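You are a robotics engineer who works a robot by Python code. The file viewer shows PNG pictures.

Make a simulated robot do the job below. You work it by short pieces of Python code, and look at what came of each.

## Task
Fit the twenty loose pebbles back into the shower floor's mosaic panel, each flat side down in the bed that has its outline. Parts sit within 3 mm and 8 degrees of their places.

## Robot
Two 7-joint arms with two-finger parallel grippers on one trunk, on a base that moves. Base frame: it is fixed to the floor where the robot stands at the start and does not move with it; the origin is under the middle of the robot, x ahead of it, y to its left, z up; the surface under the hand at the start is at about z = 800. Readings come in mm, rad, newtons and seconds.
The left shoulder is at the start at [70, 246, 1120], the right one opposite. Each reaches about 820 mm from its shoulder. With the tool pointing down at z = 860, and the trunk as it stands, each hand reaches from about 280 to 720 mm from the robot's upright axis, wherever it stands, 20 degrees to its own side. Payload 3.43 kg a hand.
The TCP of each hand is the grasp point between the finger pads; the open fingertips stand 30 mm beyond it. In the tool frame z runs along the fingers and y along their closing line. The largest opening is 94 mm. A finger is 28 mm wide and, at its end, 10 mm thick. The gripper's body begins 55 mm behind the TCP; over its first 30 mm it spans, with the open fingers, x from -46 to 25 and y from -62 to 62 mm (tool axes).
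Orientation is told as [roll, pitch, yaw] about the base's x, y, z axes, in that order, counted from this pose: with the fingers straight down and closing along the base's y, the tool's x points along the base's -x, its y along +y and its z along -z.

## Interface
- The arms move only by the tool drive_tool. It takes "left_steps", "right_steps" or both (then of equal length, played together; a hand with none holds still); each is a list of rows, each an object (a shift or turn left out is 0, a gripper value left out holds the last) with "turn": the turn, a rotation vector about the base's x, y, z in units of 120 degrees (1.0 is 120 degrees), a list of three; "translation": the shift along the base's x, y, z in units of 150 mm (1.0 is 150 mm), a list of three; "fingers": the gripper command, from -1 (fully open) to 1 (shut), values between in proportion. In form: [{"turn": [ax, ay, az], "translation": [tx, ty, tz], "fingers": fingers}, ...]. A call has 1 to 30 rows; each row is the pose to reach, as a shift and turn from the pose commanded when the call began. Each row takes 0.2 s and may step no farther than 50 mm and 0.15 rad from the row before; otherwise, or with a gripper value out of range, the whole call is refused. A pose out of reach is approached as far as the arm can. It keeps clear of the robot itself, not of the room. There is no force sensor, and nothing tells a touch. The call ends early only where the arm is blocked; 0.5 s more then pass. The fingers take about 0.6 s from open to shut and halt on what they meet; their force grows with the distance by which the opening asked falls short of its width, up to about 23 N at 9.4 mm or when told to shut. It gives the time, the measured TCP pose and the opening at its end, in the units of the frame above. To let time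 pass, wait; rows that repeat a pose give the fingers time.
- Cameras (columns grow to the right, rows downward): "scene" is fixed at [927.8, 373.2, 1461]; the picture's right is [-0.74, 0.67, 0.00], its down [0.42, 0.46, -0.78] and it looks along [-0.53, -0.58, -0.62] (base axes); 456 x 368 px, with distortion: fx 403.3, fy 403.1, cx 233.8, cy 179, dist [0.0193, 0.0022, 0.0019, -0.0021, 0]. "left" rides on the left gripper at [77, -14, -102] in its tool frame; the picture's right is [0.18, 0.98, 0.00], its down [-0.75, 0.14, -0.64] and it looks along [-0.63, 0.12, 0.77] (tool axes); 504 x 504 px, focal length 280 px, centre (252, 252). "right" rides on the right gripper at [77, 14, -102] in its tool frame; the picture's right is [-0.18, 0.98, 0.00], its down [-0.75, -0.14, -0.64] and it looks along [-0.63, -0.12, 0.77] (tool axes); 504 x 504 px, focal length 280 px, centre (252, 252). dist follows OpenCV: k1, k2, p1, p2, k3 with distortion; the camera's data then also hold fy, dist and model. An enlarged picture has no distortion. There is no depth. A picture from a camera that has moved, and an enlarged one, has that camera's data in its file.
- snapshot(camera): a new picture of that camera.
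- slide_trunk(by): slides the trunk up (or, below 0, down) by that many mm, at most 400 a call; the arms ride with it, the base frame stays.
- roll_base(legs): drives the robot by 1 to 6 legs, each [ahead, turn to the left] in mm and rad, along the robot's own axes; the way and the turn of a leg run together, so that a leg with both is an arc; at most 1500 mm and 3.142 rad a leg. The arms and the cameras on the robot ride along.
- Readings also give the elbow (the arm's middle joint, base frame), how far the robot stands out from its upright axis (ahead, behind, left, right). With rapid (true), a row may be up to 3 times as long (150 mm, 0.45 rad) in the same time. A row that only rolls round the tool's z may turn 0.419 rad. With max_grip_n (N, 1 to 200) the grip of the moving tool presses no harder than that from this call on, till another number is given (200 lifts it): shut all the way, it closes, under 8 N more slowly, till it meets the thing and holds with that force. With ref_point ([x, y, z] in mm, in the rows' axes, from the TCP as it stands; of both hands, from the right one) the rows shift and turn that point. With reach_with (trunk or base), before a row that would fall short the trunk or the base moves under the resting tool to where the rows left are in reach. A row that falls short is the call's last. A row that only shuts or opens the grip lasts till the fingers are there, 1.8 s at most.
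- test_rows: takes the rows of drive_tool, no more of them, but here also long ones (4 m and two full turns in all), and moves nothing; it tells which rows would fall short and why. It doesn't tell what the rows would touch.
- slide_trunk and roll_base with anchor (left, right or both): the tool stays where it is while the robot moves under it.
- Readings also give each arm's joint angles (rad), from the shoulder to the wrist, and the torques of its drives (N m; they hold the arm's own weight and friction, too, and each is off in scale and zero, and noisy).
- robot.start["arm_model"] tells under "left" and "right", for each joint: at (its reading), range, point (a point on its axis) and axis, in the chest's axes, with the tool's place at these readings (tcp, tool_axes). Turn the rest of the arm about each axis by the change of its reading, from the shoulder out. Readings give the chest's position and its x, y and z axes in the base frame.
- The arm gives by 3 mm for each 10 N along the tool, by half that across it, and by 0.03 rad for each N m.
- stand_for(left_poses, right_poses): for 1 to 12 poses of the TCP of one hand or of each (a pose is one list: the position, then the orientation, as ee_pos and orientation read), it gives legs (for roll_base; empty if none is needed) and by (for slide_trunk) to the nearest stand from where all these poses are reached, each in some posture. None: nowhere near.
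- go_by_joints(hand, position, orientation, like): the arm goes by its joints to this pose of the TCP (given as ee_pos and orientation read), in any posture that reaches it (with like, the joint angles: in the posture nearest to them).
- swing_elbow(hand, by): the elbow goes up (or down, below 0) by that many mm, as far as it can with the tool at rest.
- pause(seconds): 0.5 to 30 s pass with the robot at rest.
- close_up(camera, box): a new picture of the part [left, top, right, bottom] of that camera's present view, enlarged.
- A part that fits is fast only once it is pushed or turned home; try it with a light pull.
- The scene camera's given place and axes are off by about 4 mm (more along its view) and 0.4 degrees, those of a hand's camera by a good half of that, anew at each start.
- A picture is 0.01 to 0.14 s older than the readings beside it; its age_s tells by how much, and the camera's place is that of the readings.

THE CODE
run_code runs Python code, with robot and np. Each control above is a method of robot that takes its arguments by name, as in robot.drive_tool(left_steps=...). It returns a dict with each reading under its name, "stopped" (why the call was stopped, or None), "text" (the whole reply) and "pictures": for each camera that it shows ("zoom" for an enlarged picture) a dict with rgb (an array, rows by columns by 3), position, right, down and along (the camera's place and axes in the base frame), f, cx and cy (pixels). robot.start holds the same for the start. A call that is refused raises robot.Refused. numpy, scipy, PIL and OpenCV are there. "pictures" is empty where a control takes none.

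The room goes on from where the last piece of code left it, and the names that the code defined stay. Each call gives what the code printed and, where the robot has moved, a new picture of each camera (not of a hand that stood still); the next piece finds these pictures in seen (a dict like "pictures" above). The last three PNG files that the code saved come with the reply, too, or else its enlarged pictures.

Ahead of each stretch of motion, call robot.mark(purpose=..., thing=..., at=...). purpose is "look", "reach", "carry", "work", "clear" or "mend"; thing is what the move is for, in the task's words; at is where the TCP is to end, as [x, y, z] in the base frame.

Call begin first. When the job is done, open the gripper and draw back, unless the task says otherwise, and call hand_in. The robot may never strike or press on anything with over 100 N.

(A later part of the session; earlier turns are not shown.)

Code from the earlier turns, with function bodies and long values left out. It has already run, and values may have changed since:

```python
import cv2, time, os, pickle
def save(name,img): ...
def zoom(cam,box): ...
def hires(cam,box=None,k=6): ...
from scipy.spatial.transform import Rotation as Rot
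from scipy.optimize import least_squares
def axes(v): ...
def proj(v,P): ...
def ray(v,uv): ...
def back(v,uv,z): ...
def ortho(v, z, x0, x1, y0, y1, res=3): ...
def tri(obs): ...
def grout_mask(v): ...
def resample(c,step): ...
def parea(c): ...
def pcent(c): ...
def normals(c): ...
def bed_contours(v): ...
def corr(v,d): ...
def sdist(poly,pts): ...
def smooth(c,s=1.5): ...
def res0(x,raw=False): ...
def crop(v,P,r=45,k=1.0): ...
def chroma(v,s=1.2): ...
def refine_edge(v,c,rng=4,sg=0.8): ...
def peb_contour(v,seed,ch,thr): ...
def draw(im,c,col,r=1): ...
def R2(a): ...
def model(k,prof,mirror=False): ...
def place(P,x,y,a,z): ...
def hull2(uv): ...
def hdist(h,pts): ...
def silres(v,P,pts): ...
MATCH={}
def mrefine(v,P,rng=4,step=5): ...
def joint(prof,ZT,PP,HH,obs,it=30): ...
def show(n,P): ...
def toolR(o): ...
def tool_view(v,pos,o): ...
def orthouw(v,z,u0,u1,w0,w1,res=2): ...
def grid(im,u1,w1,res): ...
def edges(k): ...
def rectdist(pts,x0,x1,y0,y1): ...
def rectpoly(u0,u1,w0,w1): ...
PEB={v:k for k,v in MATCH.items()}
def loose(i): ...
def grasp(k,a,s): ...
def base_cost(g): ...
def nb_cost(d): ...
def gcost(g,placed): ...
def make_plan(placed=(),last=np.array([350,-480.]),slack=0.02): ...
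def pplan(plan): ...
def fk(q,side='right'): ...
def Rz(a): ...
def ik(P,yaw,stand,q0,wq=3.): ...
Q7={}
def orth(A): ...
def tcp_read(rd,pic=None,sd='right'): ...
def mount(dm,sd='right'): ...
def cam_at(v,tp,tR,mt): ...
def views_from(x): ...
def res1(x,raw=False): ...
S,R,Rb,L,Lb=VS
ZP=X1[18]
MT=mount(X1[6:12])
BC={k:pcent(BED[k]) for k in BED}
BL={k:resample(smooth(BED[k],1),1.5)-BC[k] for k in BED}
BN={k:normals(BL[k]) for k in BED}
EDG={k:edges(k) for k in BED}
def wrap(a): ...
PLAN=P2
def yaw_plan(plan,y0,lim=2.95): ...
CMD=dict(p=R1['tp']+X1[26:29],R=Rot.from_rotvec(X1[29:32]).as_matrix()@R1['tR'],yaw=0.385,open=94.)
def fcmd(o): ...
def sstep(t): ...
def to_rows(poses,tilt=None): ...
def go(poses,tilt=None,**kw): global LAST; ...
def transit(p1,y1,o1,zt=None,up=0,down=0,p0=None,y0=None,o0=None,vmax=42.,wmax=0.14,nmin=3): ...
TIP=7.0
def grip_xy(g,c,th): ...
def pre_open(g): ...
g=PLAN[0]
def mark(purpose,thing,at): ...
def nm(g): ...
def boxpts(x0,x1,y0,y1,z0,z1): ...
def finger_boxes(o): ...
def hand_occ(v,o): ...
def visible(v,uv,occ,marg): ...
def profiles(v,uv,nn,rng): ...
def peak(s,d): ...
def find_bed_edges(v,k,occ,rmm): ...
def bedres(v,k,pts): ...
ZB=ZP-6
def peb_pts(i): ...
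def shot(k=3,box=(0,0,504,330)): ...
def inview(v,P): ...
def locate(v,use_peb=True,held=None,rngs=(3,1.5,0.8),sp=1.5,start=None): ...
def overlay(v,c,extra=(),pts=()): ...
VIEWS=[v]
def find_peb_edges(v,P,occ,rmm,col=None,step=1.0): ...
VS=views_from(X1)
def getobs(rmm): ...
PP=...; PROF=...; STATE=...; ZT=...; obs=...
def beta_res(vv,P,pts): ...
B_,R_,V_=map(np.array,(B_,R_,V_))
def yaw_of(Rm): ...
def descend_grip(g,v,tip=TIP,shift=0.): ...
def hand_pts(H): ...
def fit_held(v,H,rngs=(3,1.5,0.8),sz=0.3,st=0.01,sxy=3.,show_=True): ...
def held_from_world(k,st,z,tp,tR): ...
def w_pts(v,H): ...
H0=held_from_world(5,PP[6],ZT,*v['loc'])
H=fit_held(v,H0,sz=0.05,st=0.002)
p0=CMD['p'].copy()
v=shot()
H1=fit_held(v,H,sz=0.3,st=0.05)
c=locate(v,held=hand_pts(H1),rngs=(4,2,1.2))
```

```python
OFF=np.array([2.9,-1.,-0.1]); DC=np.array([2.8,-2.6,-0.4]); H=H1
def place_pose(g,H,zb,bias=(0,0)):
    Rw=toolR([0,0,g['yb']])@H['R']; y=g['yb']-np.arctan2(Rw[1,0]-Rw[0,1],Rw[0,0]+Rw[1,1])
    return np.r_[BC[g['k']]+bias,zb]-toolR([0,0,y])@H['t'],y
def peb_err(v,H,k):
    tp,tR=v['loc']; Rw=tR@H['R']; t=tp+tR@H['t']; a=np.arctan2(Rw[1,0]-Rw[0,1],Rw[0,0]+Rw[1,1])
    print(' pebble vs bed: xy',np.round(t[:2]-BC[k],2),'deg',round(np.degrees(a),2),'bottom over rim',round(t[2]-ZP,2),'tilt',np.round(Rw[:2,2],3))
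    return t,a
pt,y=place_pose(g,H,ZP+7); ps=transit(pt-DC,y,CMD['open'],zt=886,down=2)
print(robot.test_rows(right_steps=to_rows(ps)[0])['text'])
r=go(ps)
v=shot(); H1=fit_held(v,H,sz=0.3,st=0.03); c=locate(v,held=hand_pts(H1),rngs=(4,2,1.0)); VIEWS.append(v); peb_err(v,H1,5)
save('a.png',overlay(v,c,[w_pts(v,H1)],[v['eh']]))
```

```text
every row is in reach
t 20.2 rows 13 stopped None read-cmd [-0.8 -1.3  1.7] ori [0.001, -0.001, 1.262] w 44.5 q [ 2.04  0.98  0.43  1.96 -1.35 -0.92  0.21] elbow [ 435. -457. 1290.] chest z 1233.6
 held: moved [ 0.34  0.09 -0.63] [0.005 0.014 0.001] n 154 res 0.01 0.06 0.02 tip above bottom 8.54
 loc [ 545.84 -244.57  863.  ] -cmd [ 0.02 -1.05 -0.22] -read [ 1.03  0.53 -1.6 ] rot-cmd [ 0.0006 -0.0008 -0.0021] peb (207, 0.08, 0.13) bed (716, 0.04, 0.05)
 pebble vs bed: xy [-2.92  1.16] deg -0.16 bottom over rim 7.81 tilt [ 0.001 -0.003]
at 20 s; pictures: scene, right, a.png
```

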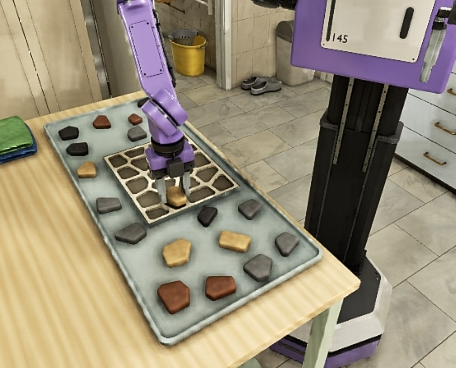

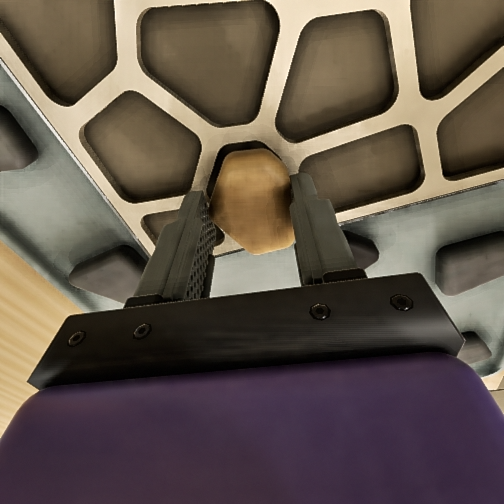

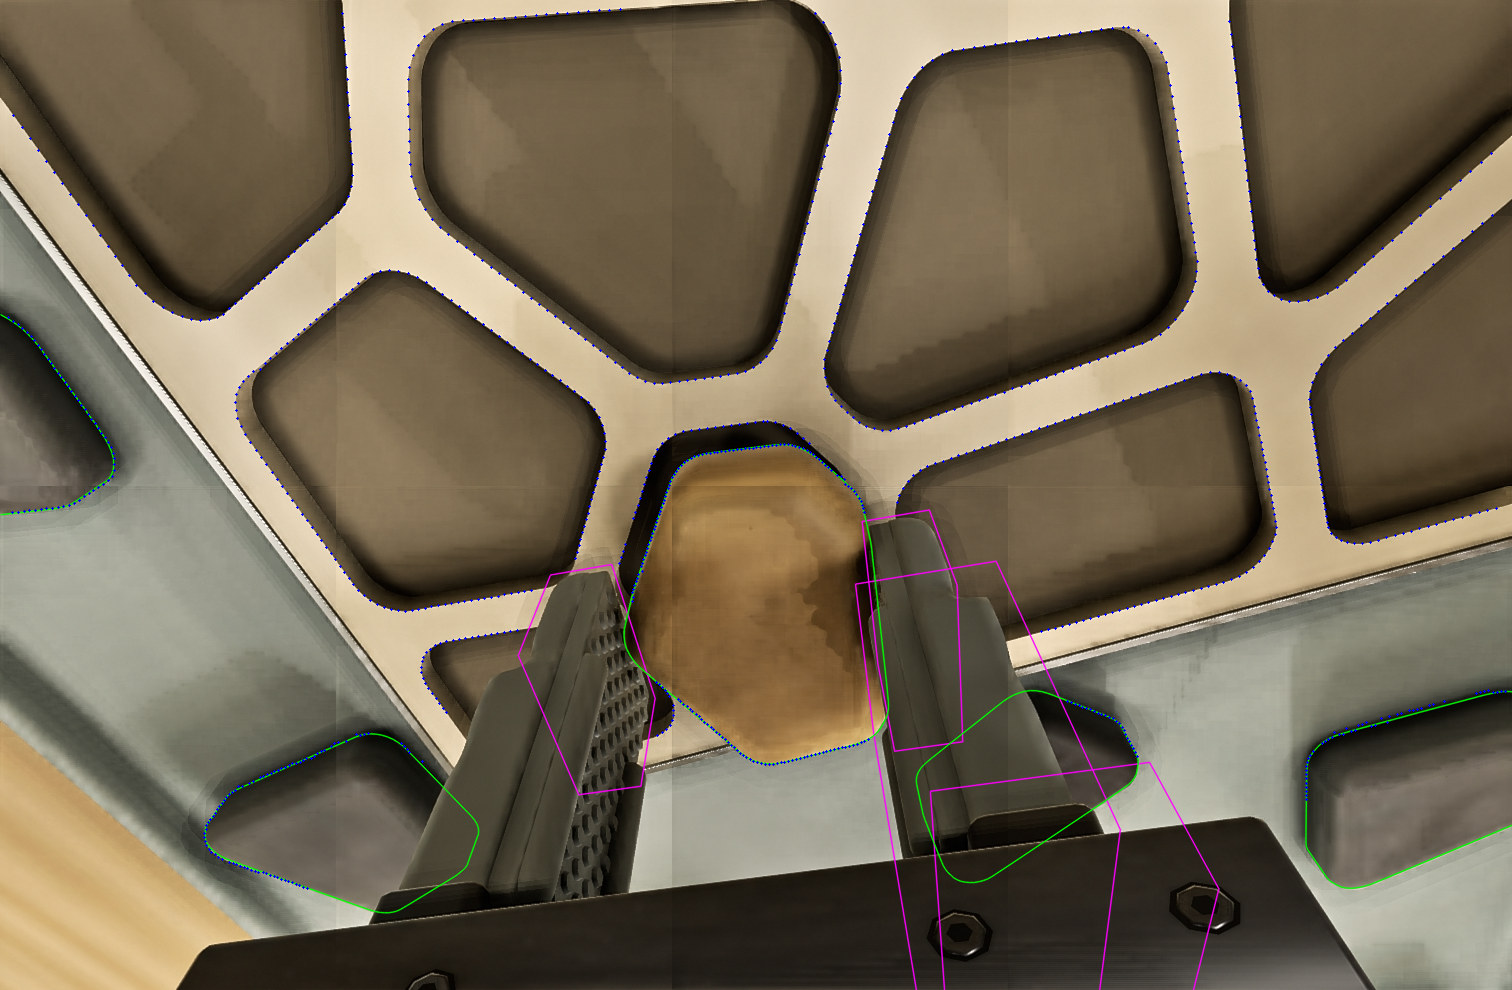

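```python
H=fit_held(v,H,sz=0.03,st=0.01); t,a=peb_err(v,H,5)
def nudge(v,H,g,zb,bias=(0,0),fr=((1,.35),(1,1))):
    t,a=peb_err(v,H,g['k']); tp=v['loc'][0]
    d=np.r_[BC[g['k']]+bias,zb]-(tp+Rz(-a)@(t-tp)); p0=CMD['p'].copy()
    return [(p0+d*[h,h,z],CMD['yaw']-a*h,CMD['open']) for h,z in fr]
r=go(nudge(v,H,g,ZP+2))
v=shot(); H1=fit_held(v,H,sz=0.03,st=0.01); c=locate(v,held=hand_pts(H1),rngs=(4,2,1.0)); VIEWS.append(v); peb_err(v,H1,5)
save('a.png',overlay(v,c,[w_pts(v,H1)],[v['eh']])[300:850,450:1050])
```

```text
held: moved [ 0.1  -0.03 -0.01] [ 0.004 -0.001  0.003] n 156 res 0.04 0.07 0.02 tip above bottom 9.16
 pebble vs bed: xy [-2.71  1.47] deg -0.26 bottom over rim 7.18 tilt [-0.002 -0.017]
 pebble vs bed: xy [-2.71  1.47] deg -0.26 bottom over rim 7.18 tilt [-0.002 -0.017]
t 21.0 rows 2 stopped None read-cmd [-0.5 -1.4 -0.9] ori [0.0, -0.001, 1.269] w 44.5 q [ 2.02  0.98  0.43  1.94 -1.35 -0.91  0.18] elbow [ 436. -455. 1287.] chest z 1233.6
 held: moved [ 1.13  0.29 -0.01] [ 0.007 -0.074  0.013] n 148 res -0.01 0.11 0.18 tip above bottom 9.12
 loc [ 548.73 -246.83  857.52] -cmd [ 0.2  -1.85 -0.51] -read [ 1.12 -0.09  0.19] rot-cmd [ 0.0014 -0.      0.0023] peb (200, 0.13, 0.18) bed (661, 0.04, 0.06)
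 pebble vs bed: xy [-0.24 -1.22] deg -0.5 bottom over rim 1.75 tilt [-0.03  -0.086]
at 21 s; pictures: scene, right, a.png
```

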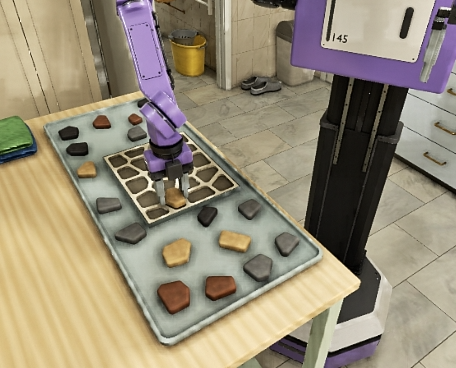

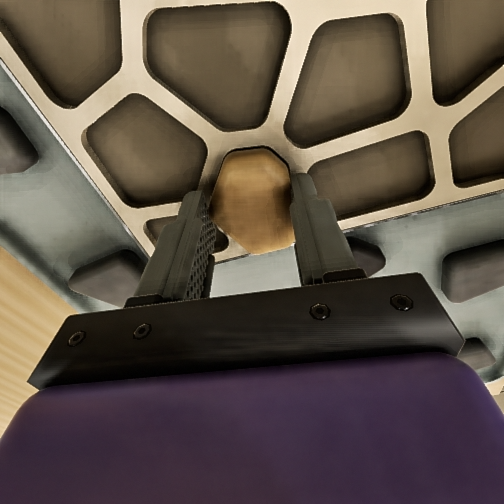

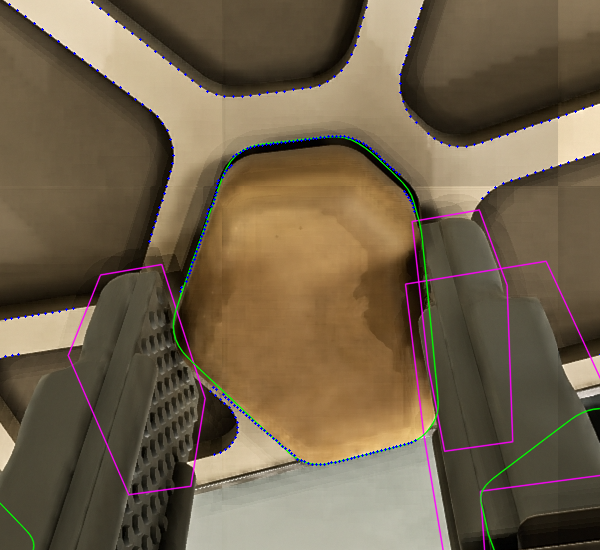

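```python
ps=nudge(v,H,g,ZB+0.3,fr=((1,.3),(1,.75),(1,1)))
r=go(ps)
v=shot(); c=locate(v,held=hand_pts(H),rngs=(4,2,1.0)); VIEWS.append(v); peb_err(v,H,5)
save('a.png',cv2.resize(overlay(v,c,[w_pts(v,H)])[300:850,450:1050],None,fx=1.6,fy=1.6))
def scene_at(P,r=14):
    uv=proj(dict(S,f=403.3,cx=233.8,cy=179.),np.array(P,float)); 
    sv=zoom('scene',[uv[0]-38,uv[1]-30,uv[0]+38,uv[1]+31]); d={k:S[k] for k in('position','right','down','along')}
    d.update(f=sv['f'],cx=sv['cx'],cy=sv['cy'],rgb=sv['rgb'],cam='scene'); return d
sv=scene_at([*BC[5],820]); save('b.png',cv2.resize(sv['rgb'],None,fx=2,fy=2,interpolation=cv2.INTER_CUBIC))
```

```text
pebble vs bed: xy [ 0.13 -0.78] deg 0.25 bottom over rim 1.71 tilt [-0.001 -0.017]
t 21.9 rows 3 stopped None read-cmd [-0.1 -1.5  0.3] ori [0.001, -0.001, 1.261] w 44.5 q [ 2.    0.96  0.44  1.93 -1.36 -0.89  0.19] elbow [ 440. -455. 1285.] chest z 1233.6
 loc [ 548.79 -246.13  849.97] -cmd [ 0.4  -1.92 -0.66] -read [ 1.39  0.12 -0.88] rot-cmd [ 0.0011 -0.     -0.0022] peb (170, 0.15, 0.18) bed (628, 0.04, 0.06)
 pebble vs bed: xy [ 0.21 -0.07] deg -0.26 bottom over rim -5.84 tilt [-0.002 -0.017]
at 22 s; pictures: scene, right, a.png, b.png
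```

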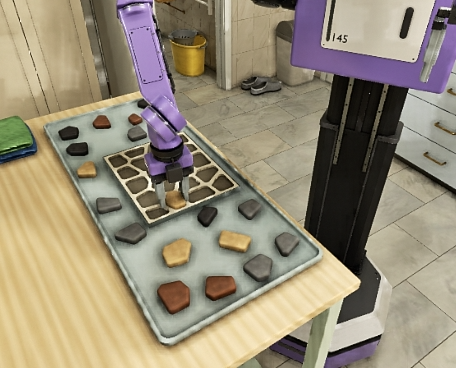

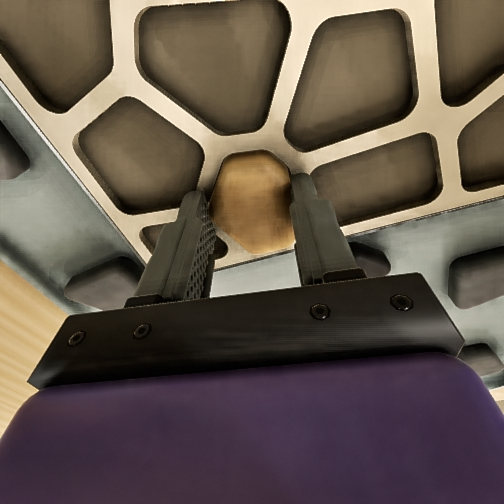

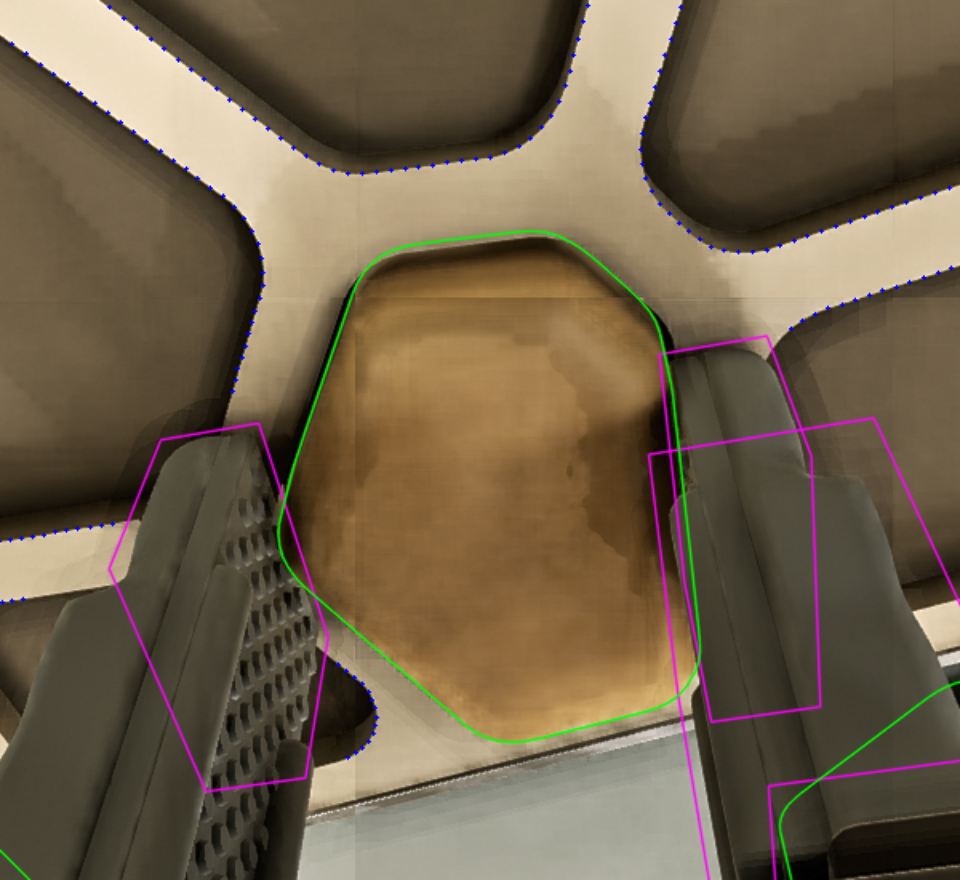

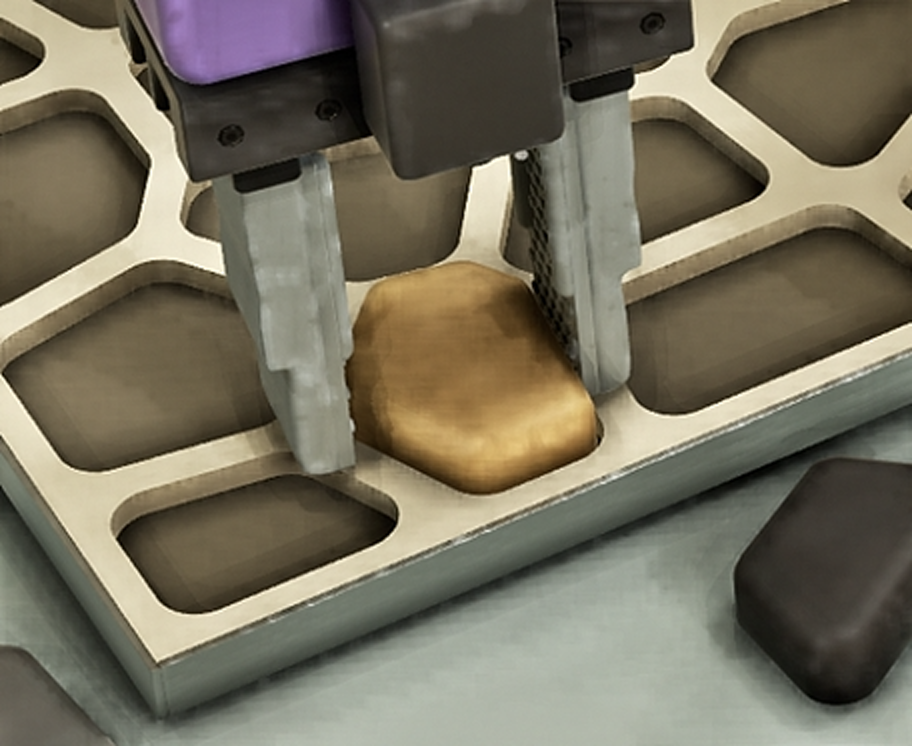

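```python
p0=CMD['p'].copy(); y,o=CMD['yaw'],CMD['open']
mark('work',nm(g),p0-[0,0,4])
r=go([(p0-[0,0,2],y,o),(p0-[0,0,4],y,o)])
v=shot(); c=locate(v,held=hand_pts(H),rngs=(4,2,1.0)); peb_err(v,H,5); print(r['right_joint torques']); im1=overlay(v,c,[w_pts(v,H)])[300:850,450:1050]
r=go([(p0-[0,0,1],y,o),(p0+[0,0,2],y,o)])
v=shot(); c=locate(v,held=hand_pts(H),rngs=(4,2,1.0)); peb_err(v,H,5); print(r['right_joint torques']); im2=overlay(v,c,[w_pts(v,H)])[300:850,450:1050]
save('a.png',cv2.resize(np.hstack([im1,im2]),None,fx=1.5,fy=1.5))
sv2=scene_at([*BC[5],820]); save('b.png',cv2.resize(np.hstack([sv['rgb'],sv2['rgb']]),None,fx=2,fy=2,interpolation=cv2.INTER_CUBIC))
```

```text
t 22.6 rows 2 stopped None read-cmd [-0.2 -1.5  4. ] ori [0.001, -0.001, 1.263] w 44.5 q [ 1.99  0.96  0.44  1.92 -1.36 -0.88  0.18] elbow [ 440. -452. 1281.] chest z 1233.4
 loc [ 548.68 -246.17  849.61] -cmd [ 0.29 -1.96  2.99] -read [ 1.37  0.09 -0.95] rot-cmd [ 0.0015 -0.0002 -0.0013] peb (170, 0.14, 0.2) bed (630, 0.04, 0.05)
 pebble vs bed: xy [ 0.11 -0.09] deg -0.21 bottom over rim -6.2 tilt [-0.002 -0.018]
[9.63, -3.82, 4.96, -0.57, 0.1, 0.34, -0.06]
t 23.7 rows 2 stopped None read-cmd [-0.6 -0.6  1.3] ori [0.001, -0.001, 1.261] w 44.5 q [ 2.01  0.96  0.43  1.93 -1.35 -0.89  0.19] elbow [ 442. -452. 1285.] chest z 1234.1
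 loc [ 549.22 -246.07  852.01] -cmd [ 0.83 -1.86 -0.61] -read [ 1.18 -0.8  -1.2 ] rot-cmd [ 0.0015 -0.0007 -0.0017] peb (191, 0.11, 0.16) bed (628, 0.04, 0.05)
 pebble vs bed: xy [ 0.67 -0.  ] deg -0.23 bottom over rim -3.8 tilt [-0.002 -0.018]
[12.88, -3.14, 5.9, -0.52, 0.06, -0.1, -0.06]
at 24 s; pictures: scene, a.png, b.png
```

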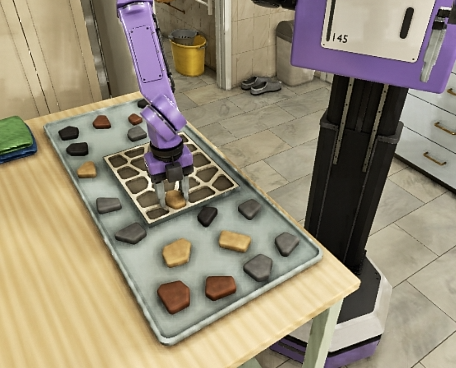

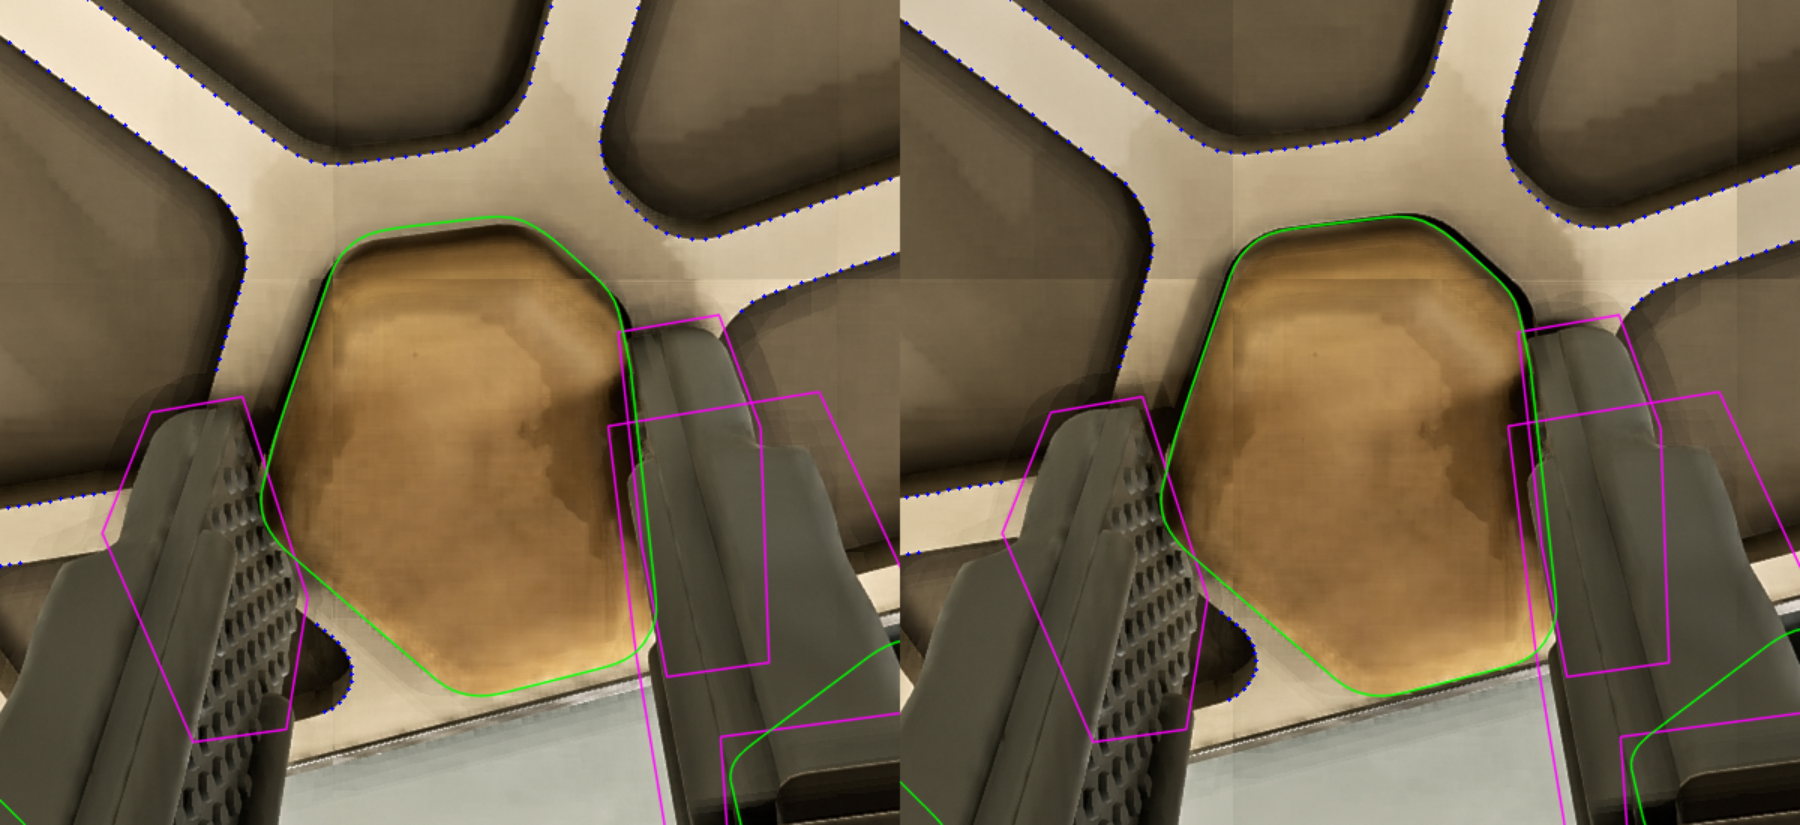

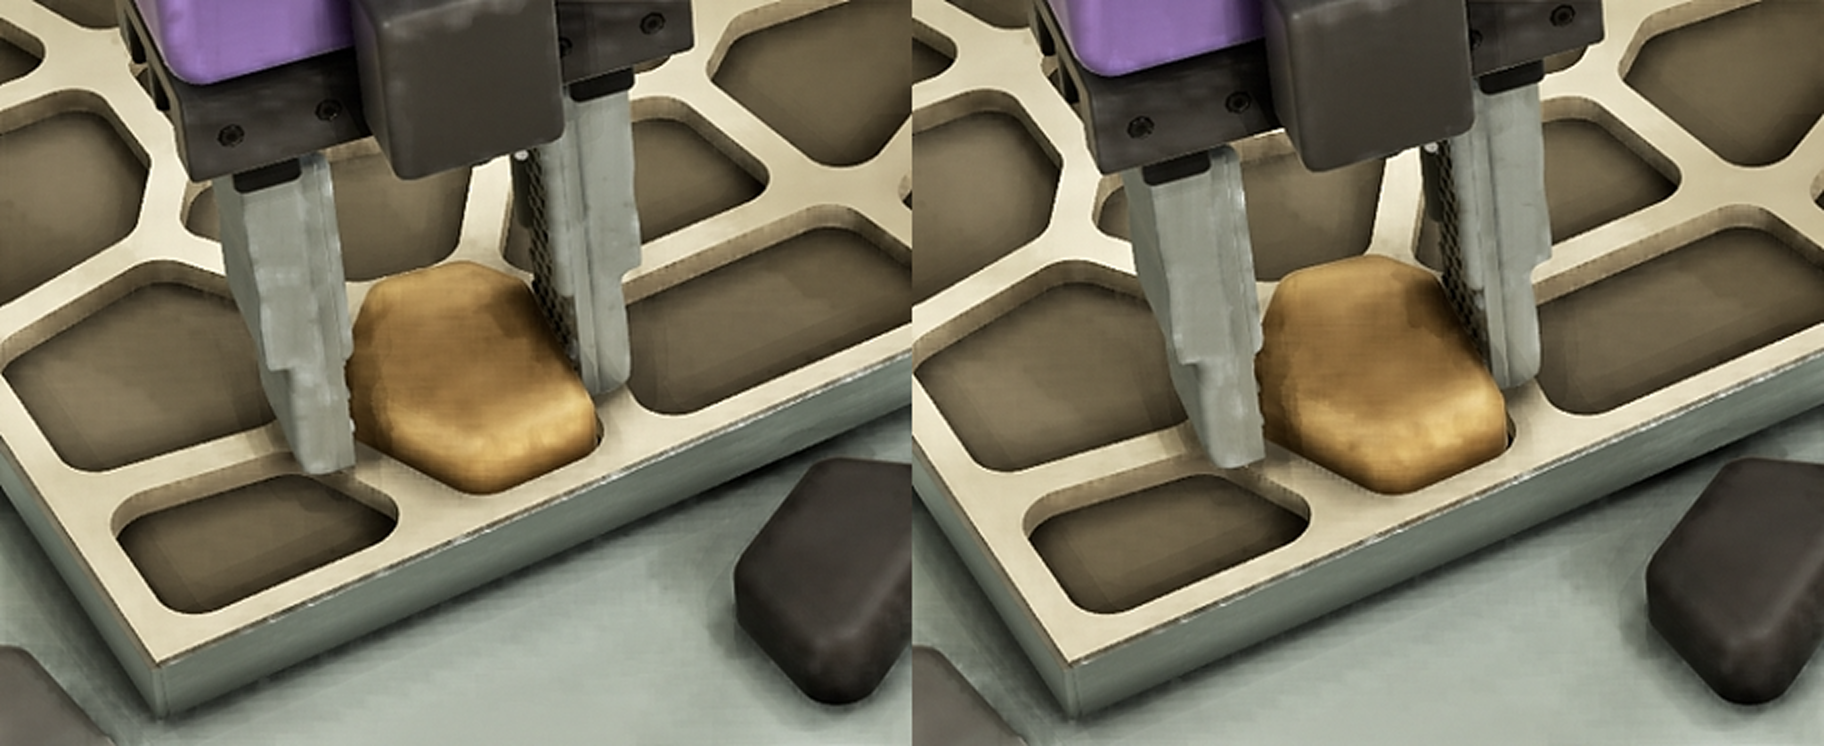

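```python
ZB=ZP-6.1
mark('carry',nm(g),p0+[0,0,-0.5]); r=go([(p0+[-0.3,0,-0.5],y,o)])
def release(g,wide=None,shift=(0,0),rise=26):
    p=CMD['p'].copy()+[*shift,0]; y=CMD['yaw']; o=g['W']+(7 if wide is None else wide)
    mark('clear',nm(g),p+[0,0,rise])
    r=go([(CMD['p'].copy(),y,o),(p,y,o),(p+[0,0,rise*0.3],y,o),(p+[0,0,rise],y,o)])
    STATE[PEB[g['k']]]=('set',*BC[g['k']],0.)
    return r
r=release(g)
def check_set(v,c,k):
    """pose of a set pebble from the outline that stands above the rim"""
    i=PEB[k]; M=model(k,PROF); M=M[M[:,2]>6]; M=np.vstack([M,np.c_[BL[k]-BN[k]*PROF[0],np.full(len(BL[k]),6.1)]])
    occ=hand_occ(v,v['o']) if v['cam']=='right' else []; x=np.zeros(4); cam=c['position']
    for rmm in(2,1.2,0.7):
        P=place(M,*(BC[k]+x[:2]),x[2],ZB+x[3]); e=find_peb_edges(c,P,occ,rmm,step=0.7)
        b,_=beta_res(c,P,e); e=e[b>3]
        so=least_squares(lambda x:np.r_[silres(c,place(M,*(BC[k]+x[:2]),x[2],ZB+x[3]),e)/0.3,x/[1.5,1.5,.05,0.3]],x,x_scale=[1,1,.03,1],loss='soft_l1'); x=so.x
    print(' set',k,'xy',np.round(x[:2],2),'deg',round(np.degrees(x[2]),1),'dz',round(x[3],2),'n',len(e),'res',round(float(np.median(np.abs(so.fun[:-4])))*0.3,2))
    return place(M,*(BC[k]+x[:2]),x[2],ZB+x[3]),e,x
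v=shot(); c=locate(v,rngs=(4,2,1.0)); P,e,x=check_set(v,c,5)
save('a.png',overlay(v,c,[P],[e])[200:850,400:1100])
```

```text
t 24.2 rows 1 stopped None read-cmd [ 0.6 -1.2  0.2] ori [0.001, -0.001, 1.261] w 44.5 q [ 2.    0.96  0.43  1.92 -1.36 -0.88  0.19] elbow [ 443. -451. 1282.] chest z 1234.1
t 25.8 rows 4 stopped None read-cmd [ 1.3 -0.5  0.3] ori [0.001, -0.003, 1.261] w 52.5 q [ 2.09  1.    0.42  1.98 -1.32 -0.96  0.19] elbow [ 429. -463. 1291.] chest z 1233.3
 loc [ 548.71 -246.17  875.35] -cmd [ 0.62 -1.96 -0.78] -read [ 0.71 -1.2  -1.4 ] rot-cmd [ 0.002  -0.0012 -0.0023] peb (243, 0.06, 0.11) bed (729, 0.04, 0.05)
 set 5 xy [ 0.89 -0.31] deg -0.5 dz 0.15 n 90 res 0.05
at 26 s; pictures: scene, right, a.png
```

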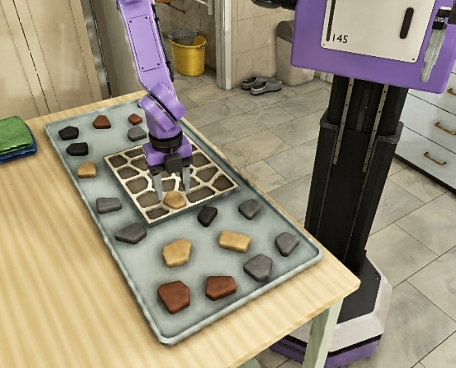

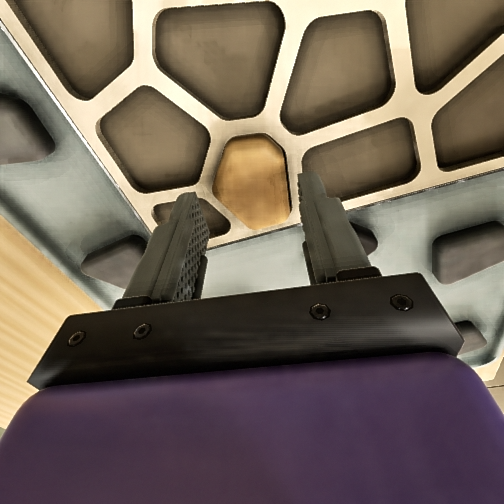

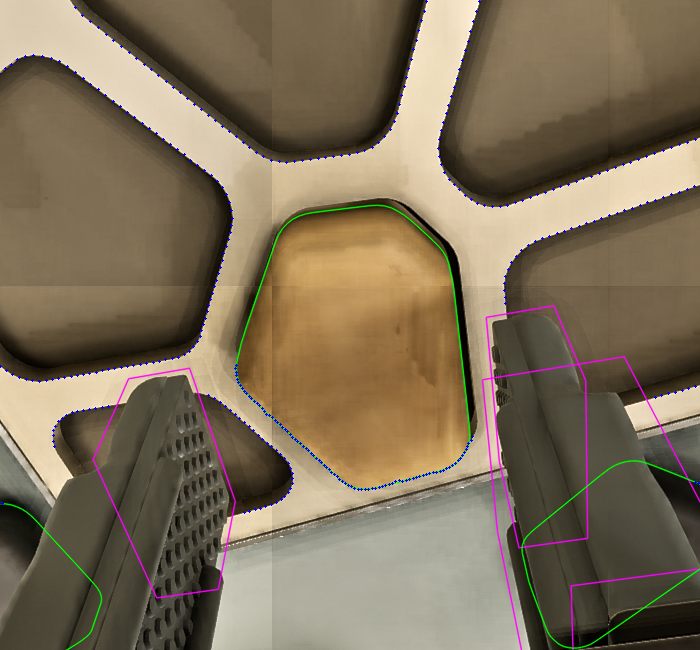

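```python
def nb_cost(d):
    dA,dB=d
    return np.interp(dA,[-3,-0.9,0.0,1.2,2.6,4],[14,5,1.3,0.7,0.15,0]),np.interp(dB,[-3,-0.9,0.0,1.2,2.6,4],[14,5,1.5,0.8,0.15,0])
GR={}
for k in range(20):
    GR[k]=[]
    for ei,(a,l) in enumerate(EDG[k]):
        for s in np.arange(-16,17,1.):
            g_=grasp(k,a,s); g_['ei']=ei
            if g_['hi']-g_['lo']>8 and base_cost(g_)<12: GR[k].append(g_)
REL={k:frozenset({j for g_ in GR[k] for j in g_['nb']}|{MATCH[j] for g_ in GR[k] for j in g_['pk'] if not isinstance(j,str)}) for k in range(20)}
CACHE={}
def options(k,placed):
    key=(k,REL[k]&placed)
    if key not in CACHE:
        bst={}
        for g_ in GR[k]:
            c_=gcost(g_,placed)
            if g_['ei'] not in bst or c_<bst[g_['ei']][0]: bst[g_['ei']]=(c_,g_)
        lo=min(c_ for c_,_ in bst.values()); i=PEB[k]; O=[]
        for c_,g_ in bst.values():
            if c_>lo+3: continue
            for f in(0,1):
                for m1 in(-1,0,1):
                    for m2 in(-1,0,1):
                        yp=wrap(g_['a']+PP[i][2]-np.pi/2+f*np.pi)+2*np.pi*m1; yb=wrap(g_['a']-np.pi/2+f*np.pi)+2*np.pi*m2
                        q=max(abs(Q7['p',i]-yp),abs(Q7['b',k]-yb))
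                        if q<2.8: O.append((c_+0.15*abs(yb-yp)+4*max(0,q-2.2),yp,yb,f,g_))
        CACHE[key]=(O,np.array([o[:3] for o in O]).reshape(-1,3))
    return CACHE[key]
def evalorder(order,placed0,y0,p0,full=False):
    placed=frozenset(placed0); C=np.zeros(1); Y=np.array([y0]); back_=[]; tr=0; last=p0
    for k in order:
        O,A=options(k,placed)
        if not len(O): return 1e6
        T=C[:,None]+0.15*np.abs(Y[:,None]-A[None,:,1]); back_.append((O,T.argmin(0),placed)); C=T.min(0)+A[:,0]; Y=A[:,2]
        placed=placed|{k}; tr+=np.linalg.norm(PP[PEB[k]][:2]-last); last=BC[k]
    if not full: return C.min()+tr/1500
    j=int(C.argmin()); plan=[]
    for O,bk,pl in back_[::-1]:
        c_,yp,yb,f,g_=O[j]; g_=dict(g_,yp=yp,yb=yb,f=f,cost=gcost(g_,pl)); g_['tight']={a:d for a,d in g_['nb'].items() if a in pl}
        g_['pick']={a:d for a,d in g_['pk'].items() if isinstance(a,str) or MATCH[a] not in pl}; plan.append(g_); j=int(bk[j])
    return plan[::-1]
def anneal(order,placed,secs=40,seed=0):
    rg=np.random.default_rng(seed); y0=CMD['yaw']; p0=CMD['p'][:2]; cur=list(order); cc=evalorder(cur,placed,y0,p0); bo,bc=cur,cc; t0=time.time()
    while (f:=(time.time()-t0)/secs)<1:
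        n=list(cur); a=n.pop(rg.integers(len(n))); n.insert(rg.integers(len(n)+1),a); c_=evalorder(n,placed,y0,p0)
        if c_<cc or rg.random()<np.exp((cc-c_)/(0.5*(1-f)+0.02)): cur,cc=n,c_
        if cc<bc: bo,bc=cur,cc
    print(evalorder(order,placed,y0,p0),bc); return evalorder(bo,placed,y0,p0,True)
TODO=anneal([g_['k'] for g_ in PLAN[1:]],{5},45); pplan(TODO)
for g_ in TODO: print(g_['k'],np.round([g_['yp'],g_['yb'],Q7['p',PEB[g_['k']]]-g_['yp'],Q7['b',g_['k']]-g_['yb']],2))
```

```text
35.96734482959475 29.363754355993827
bed 16 peb  3 a 121 s   0 W 47.5 marg 12.2 xb  -1.2 cost 0.0 {} {}
bed  7 peb 16 a 287 s  -1 W 53.7 marg  6.7 xb  -7.6 cost 0.8 {} {'rim': (4.7, 53.4)}
bed 15 peb 11 a 180 s   3 W 46.9 marg 11.4 xb   5.1 cost 0.2 {} {}
bed  0 peb  2 a 261 s   2 W 35.0 marg  3.8 xb  11.7 cost 1.7 {} {}
bed  6 peb  9 a 147 s   2 W 55.8 marg 12.2 xb   2.8 cost 0.1 {} {}
bed  9 peb 12 a 270 s  -2 W 33.9 marg 11.5 xb  -0.3 cost 0.1 {} {}
bed  4 peb  1 a  95 s   0 W 52.9 marg  4.6 xb  -8.4 cost 1.1 {} {}
bed  2 peb  7 a 102 s  -7 W 55.3 marg  9.2 xb -11.1 cost 0.8 {} {}
bed 19 peb 10 a  68 s   2 W 43.9 marg  4.6 xb  10.8 cost 2.5 {} {'rim': (32.7, 2.4)}
bed 18 peb  8 a  19 s   1 W 52.3 marg 12.2 xb   1.8 cost 0.1 {19: (36.0, 4.0)} {}
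bed 17 peb  0 a 180 s  10 W 53.6 marg  6.5 xb  15.0 cost 2.0 {} {'rim': (4.6, 25.1)}
bed  8 peb 19 a  19 s   1 W 53.5 marg 11.8 xb   2.6 cost 0.1 {} {}
bed 10 peb 14 a  90 s  -3 W 39.8 marg  6.0 xb   4.4 cost 0.5 {} {}
bed 11 peb 15 a  91 s  -1 W 44.5 marg  9.9 xb  -4.5 cost 1.4 {10: (0.1, 54.7)} {}
bed  3 peb 13 a 199 s  -7 W 44.5 marg 10.6 xb  -9.6 cost 1.8 {8: (0.2, 54.6)} {}
bed  1 peb  4 a 140 s  -5 W 58.6 marg  8.9 xb  -0.7 cost 2.0 {2: (53.2, 2.7), 5: (0.2, 68.8)} {}
bed 12 peb 18 a  77 s   0 W 58.2 marg 10.3 xb   2.9 cost 1.3 {11: (0.2, 68.4), 17: (32.7, 3.6)} {}
bed 13 peb  5 a  93 s   6 W 49.6 marg  6.4 xb  12.4 cost 2.4 {12: (0.2, 59.8)} {}
bed 14 peb 17 a 102 s  -3 W 55.6 marg 11.8 xb  -4.5 cost 1.3 {13: (0.2, 65.8)} {}
16 [ 1.32  0.38 -1.09  1.36]
7 [ 0.54  3.28  1.43 -2.  ]
15 [ 3.1   1.41 -1.82  0.59]
0 [ 1.49 -0.31 -1.19  1.75]
6 [-0.66  0.82  1.3   0.59]
9 [ 0.39  2.98  1.44 -2.11]
4 [ 2.02 -0.07 -1.8   0.91]
2 [ 0.09  3.19  0.48 -2.02]
19 [ 2.38 -0.54 -1.36  1.41]
18 [-0.28  1.74  0.81 -0.64]
17 [ 1.67  1.4  -1.81 -0.11]
8 [ 1.43  1.75 -0.04 -0.69]
10 [ 2.09 -0.16 -0.13  1.93]
11 [ 0.17 -0.15  2.07  1.77]
3 [ 0.24  1.75  1.96 -0.74]
1 [ 2.06  0.7  -1.96  0.64]
12 [ 0.83  2.76  0.85 -1.32]
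13 [ 2.41  3.03 -2.05 -1.86]
14 [ 3.02  0.05 -1.45  0.88]
at 26 s; pictures: none, as the robot has not moved
```

```python
def rob(r,s=1.5): return np.sign(r)*s*np.sqrt(np.log1p((r/s)**2))
def fit_held(v,H,rngs=(3,1.5,0.8),sz=0.3,st=0.01,sxy=3.,sa=0.1,far_only=False):
    tv=cam_at(v,np.zeros(3),np.eye(3),MT); occ=hand_occ(v,v['o']); M=model(H['k'],PROF); cen=np.array([0,0,8.])
    def pose(x):
        Rm=Rot.from_rotvec(x[3:6]).as_matrix()@H['R']; return Rm,H['t']+H['R']@cen-Rm@cen+x[:3]
    def pts(x): Rm,t=pose(x); return M@Rm.T+t
    x=np.zeros(7); sig=np.array([sxy,sxy,sz,st/2,st,sa,0.08])
    for rmm in rngs:
        e=find_peb_edges(tv,pts(x),occ,rmm,step=0.7)
        if far_only: e=e[beta_res(tv,pts(x),e)[0]<-5]
        sc=max(0.2,rmm/4)
        so=least_squares(lambda x:np.r_[rob(silres(tv,pts(x),e)-x[6],sc)/0.35,x/sig],x,x_scale=[1]*3+[.03]*3+[.1]); x=so.x
    r=silres(tv,pts(x),e)-x[6]; Rm,t=pose(x); v['eh']=e
    out=dict(k=H['k'],R=Rm,t=t,x=x,bad=float(np.mean(np.abs(r)>0.4)),n=len(e))
    print(' held: moved',np.round(x[:3],2),np.round(x[3:6],3),'n',len(e),'bias %.2f res %.2f bad %.2f tip %.2f'%(x[6],np.median(np.abs(r)),out['bad'],t[2]-30))
    return out
DCS=[(np.array([522,-595.]),2.39,np.array([2.6,-2.6,-0.4])),(np.array([548,-246.]),1.26,np.array([0.4,-1.8,-0.55]))]
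def dc_feat(p,y):
    d=(np.array(p[:2])-[520,-350])/300; c,s=np.cos(y),np.sin(y)
    return np.array([[1,0,0,d[0],d[1],0,0,0,0,c,-s],[0,1,0,0,0,d[0],d[1],0,0,s,c],[0,0,1,0,0,0,0,d[0],d[1],0,0]],float)
def dc(p,y):
    A=np.vstack([dc_feat(a,b) for a,b,_ in DCS])/0.5; b=np.concatenate([d for _,_,d in DCS])/0.5
    x=np.linalg.solve(A.T@A+np.diag(1/np.array([5,5,5,1.2,1.2,1.2,1.2,.5,.5,.6,.6])**2),A.T@b); return dc_feat(p,y)@x
def look(held=None,rngs=(4,2,1.0),rec=True):
    global OFF
    v=shot(); v['bl']=cv2.GaussianBlur(v['rgb'].astype(np.float32),(0,0),0.8); v['rd']=v['tp'].copy()
    OFF=np.zeros(3); v['tp']=CMD['p']+dc(CMD['p'],CMD['yaw']); v['tp'][2]=0.6*v['tp'][2]+0.4*(v['rd'][2]-0.7)
    c=locate(v,held=None if held is None else hand_pts(held),rngs=rngs,sp=np.array([2.5,2.5,1.0]))
    v['npts']=sum(map(len,v['ep'].values()))+sum(map(len,v['eb'].values()))
    if rec and v['npts']>150: DCS.append((CMD['p'][:2].copy(),CMD['yaw'],v['loc'][0]-CMD['p']))
    return v,c
def nominal_H(g,tip):
    y=g['a']-np.pi/2+g['f']*np.pi; return held_from_world(g['k'],(0,0,0),0,np.r_[grip_xy(g,(0,0),0),tip+30],toolR([0,0,y]))
WMAX=0.14
def pick(g,tip=8.0):
    i=PEB[g['k']]; st=STATE[i]; xy=grip_xy(g,st[1:3],st[3]); o=pre_open(g); D=dc(xy,g['yp'])
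    direct=o>=g['W']+12 and g['marg']>=6 and not g['tight']; pg=np.r_[xy,ZT+tip+30]-D; shut=max(0,g['W']-12)
    mark('reach',nm(g),pg+D)
    ps=transit(pg if direct else np.r_[pg[:2],860],g['yp'],o,zt=884,down=3 if direct else 1,wmax=WMAX)
    if direct: ps.append((pg,g['yp'],shut))
    tr=robot.test_rows(right_steps=to_rows(ps)[0])['text']
    if 'every row is in reach' not in tr: print(tr); raise RuntimeError('reach')
    go(ps)
    if not direct:
        v,c=look(); tp,tR=v['loc']; d=np.r_[xy,0]-(tp+tR@[0,0,30]); p0=CMD['p'].copy(); d[2]=pg[2]-p0[2]
        y=CMD['yaw']+wrap(g['yp']-yaw_of(tR)); print(' fix',np.round(d,2)); g['im0']=overlay(v,c)
        if np.linalg.norm(d[:2])>4: save('a.png',g['im0']); raise RuntimeError('large correction')
        go([(p0+d*[1,1,.4],y,o),(p0+d*[1,1,.82],y,o),(p0+d,y,o),(p0+d,y,shut)])
    return measure_grip(g,tip)
def measure_grip(g,tip):
    i=PEB[g['k']]; st=STATE[i]; g['st']=st if st[0]=='loose' else g['st']; st=g['st']; STATE[i]=('held',); Hn=nominal_H(g,tip)
    v,c=look(Hn); H0=held_from_world(g['k'],st[1:],ZT,*v['loc']); H0['t'][1]=Hn['t'][1]
    Hh=fit_held(v,H0,sz=0.3,st=0.004); print(' off nominal',np.round(Hh['t']-Hn['t'],2),'W',round(g['W'],1),'read',v['o'])
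    g['H']=Hh; g['im1']=overlay(v,c,[w_pts(v,Hh)],[v['eh']])
    if Hh['bad']>0.3 or abs(v['o']-g['W'])>2.5 or not 6<Hh['t'][2]-30<10.2: save('a.png',g['im1']); raise RuntimeError('check the grip')
def carry(g,hover=5.0):
    Hh=g['H']; pt,y=place_pose(g,Hh,ZP+hover); D=dc(pt,y); mark('carry',nm(g),pt-[0,0,hover+6])
    ps=transit(pt-D,y,CMD['open'],zt=888,up=2,down=3,wmax=WMAX)
    if len(ps)>30: ps=transit(pt-D,y,CMD['open'],zt=888,up=1,down=3,wmax=0.149)
    tr=robot.test_rows(right_steps=to_rows(ps)[0])['text']
    if 'every row is in reach' not in tr: print(tr); raise RuntimeError('reach')
    go(ps); return measure_hover(g)
def measure_hover(g):
    Hh=g['H']; v,c=look(Hh); H2=fit_held(v,Hh,rngs=(1.2,0.7),sz=0.15,st=0.02,sxy=0.5,sa=0.02); t,a=peb_err(v,H2,g['k'])
    g['H2']=H2; g['v']=v; g['im2']=overlay(v,c,[w_pts(v,H2)],[v['eh']])
    if H2['bad']>0.3 or np.abs(H2['x'][:3]).max()>0.7 or abs(H2['x'][4])>0.04 or v['npts']<120 or np.linalg.norm(t[:2]-BC[g['k']])>4:
        save('a.png',g['im2']); raise RuntimeError('check the hover')
def lower(g,zb=None,bias=(0,0)):
    zb=ZB-0.3 if zb is None else zb; Hh=g['H2']
    go(nudge(g['v'],Hh,g,zb,np.array(bias,float),fr=((.85,.12),(1,.35),(1,.7),(1,1))))
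    v,c=look(Hh,rec=False); t,a=peb_err(v,Hh,g['k']); H3=fit_held(v,Hh,rngs=(1.5,0.7),sz=0.15,st=0.01,sxy=1,sa=0.02,far_only=True)
    g['v3']=v; g['im3']=overlay(v,c,[w_pts(v,Hh)],[v['eh']])
    if t[2]>max(zb,ZB)+1.2 or np.abs(H3['x'][:3]).max()>0.9: save('a.png',g['im3']); raise RuntimeError('check the seat')
def finish(g,**kw):
    release(g,**kw); v,c=look(); P,e,x=check_set(v,c,g['k']); g['im4']=overlay(v,c,[P],[e]); g['res']=x
    STATE[PEB[g['k']]]=('set',*(BC[g['k']]+np.clip(x[:2],-1,1)),float(np.clip(x[2],-.04,.04)))
def montage(g,name='a.png'):
    save(name,np.hstack([g[k][300:860,500:1020] for k in('im1','im2','im3','im4') if k in g]))
g=TODO[0]; pick(g); carry(g); montage(g)
```

```text
t 30.1 rows 17 stopped None read-cmd [-1.6 -1.   0.8] ori [-0.003, -0.004, 1.313] w 46.8 q [ 2.37  2.23  0.8   1.31 -1.5  -1.65 -1.13] elbow [ 197. -566. 1107.] chest z 1235.6
 loc [ 498.59 -691.35  840.47] -cmd [ 1.56 -3.88 -0.39] -read [-0.92 -1.29 -0.07] rot-cmd [ 0.0017 -0.0012 -0.0039] peb (236, 0.0, 0.12) bed None
 held: moved [-0.93 -0.2   0.62] [-0.     0.006 -0.005] n 158 bias -0.19 res 0.10 bad 0.09 tip 8.66
 off nominal [-2.28 -0.2   0.66] W 47.5 read 46.8
t 34.1 rows 17 stopped None read-cmd [ 0.4 -0.4  1.2] ori [0.001, -0.005, 0.377] w 46.8 q [ 2.58  1.8  -0.08  2.38 -1.75 -1.54  1.3 ] elbow [ 288. -567. 1158.] chest z 1232.0
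 loc [ 421.95 -277.87  860.33] -cmd [-0.75 -0.9  -0.48] -read [-0.85  0.86 -0.26] rot-cmd [ 0.0034 -0.0037  0.0035] peb (62, 0.59, 0.59) bed (747, 0.04, 0.05)
 held: moved [-0.23 -0.03 -0.  ] [-0.008  0.025  0.002] n 143 bias -0.01 res 0.10 bad 0.20 tip 8.66
 pebble vs bed: xy [-0.72  1.04] deg 0.08 bottom over rim 5.03 tilt [0.03  0.001]
at 34 s; pictures: scene, right, a.png
```

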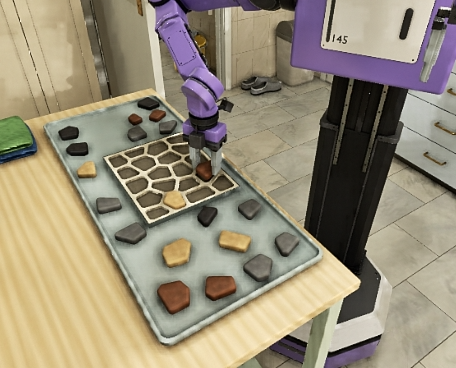

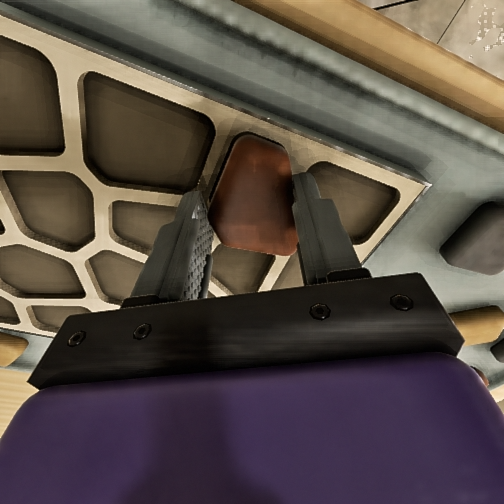

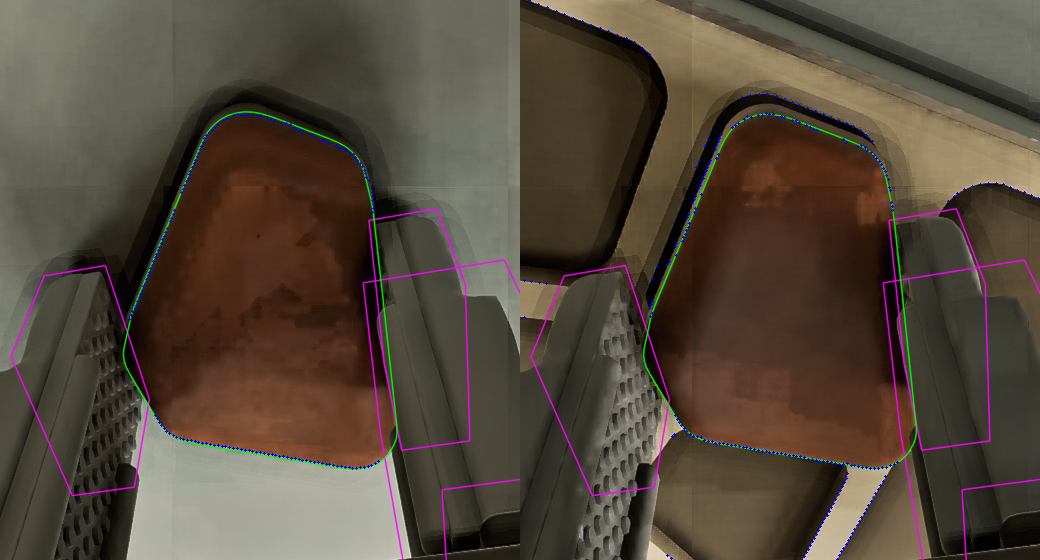

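```python
V6=hires('right',[190,115,315,265],6); tv=cam_at(V6,np.zeros(3),np.eye(3),MT)
im=(255*(V6['rgb']/255.)**0.55).astype(np.uint8); im2=im.copy()
cv2.polylines(im2,[(hull2(proj(tv,hand_pts(g['H2'])))*8).astype(np.int32)],True,(0,255,0),1,cv2.LINE_AA,3)
save('a.png',np.hstack([im,im2]))
sv=scene_at([*BC[16],825]); im=cv2.resize(sv['rgb'],None,fx=3,fy=3,interpolation=cv2.INTER_CUBIC)
cv2.polylines(im,[(((hull2(proj(sv,w_pts(g['v'],g['H2'])))+.5)*3-.5)*8).astype(np.int32)],True,(0,255,0),1,cv2.LINE_AA,3); save('b.png',im)
```

```text
at 34 s; pictures: a.png, b.png
```

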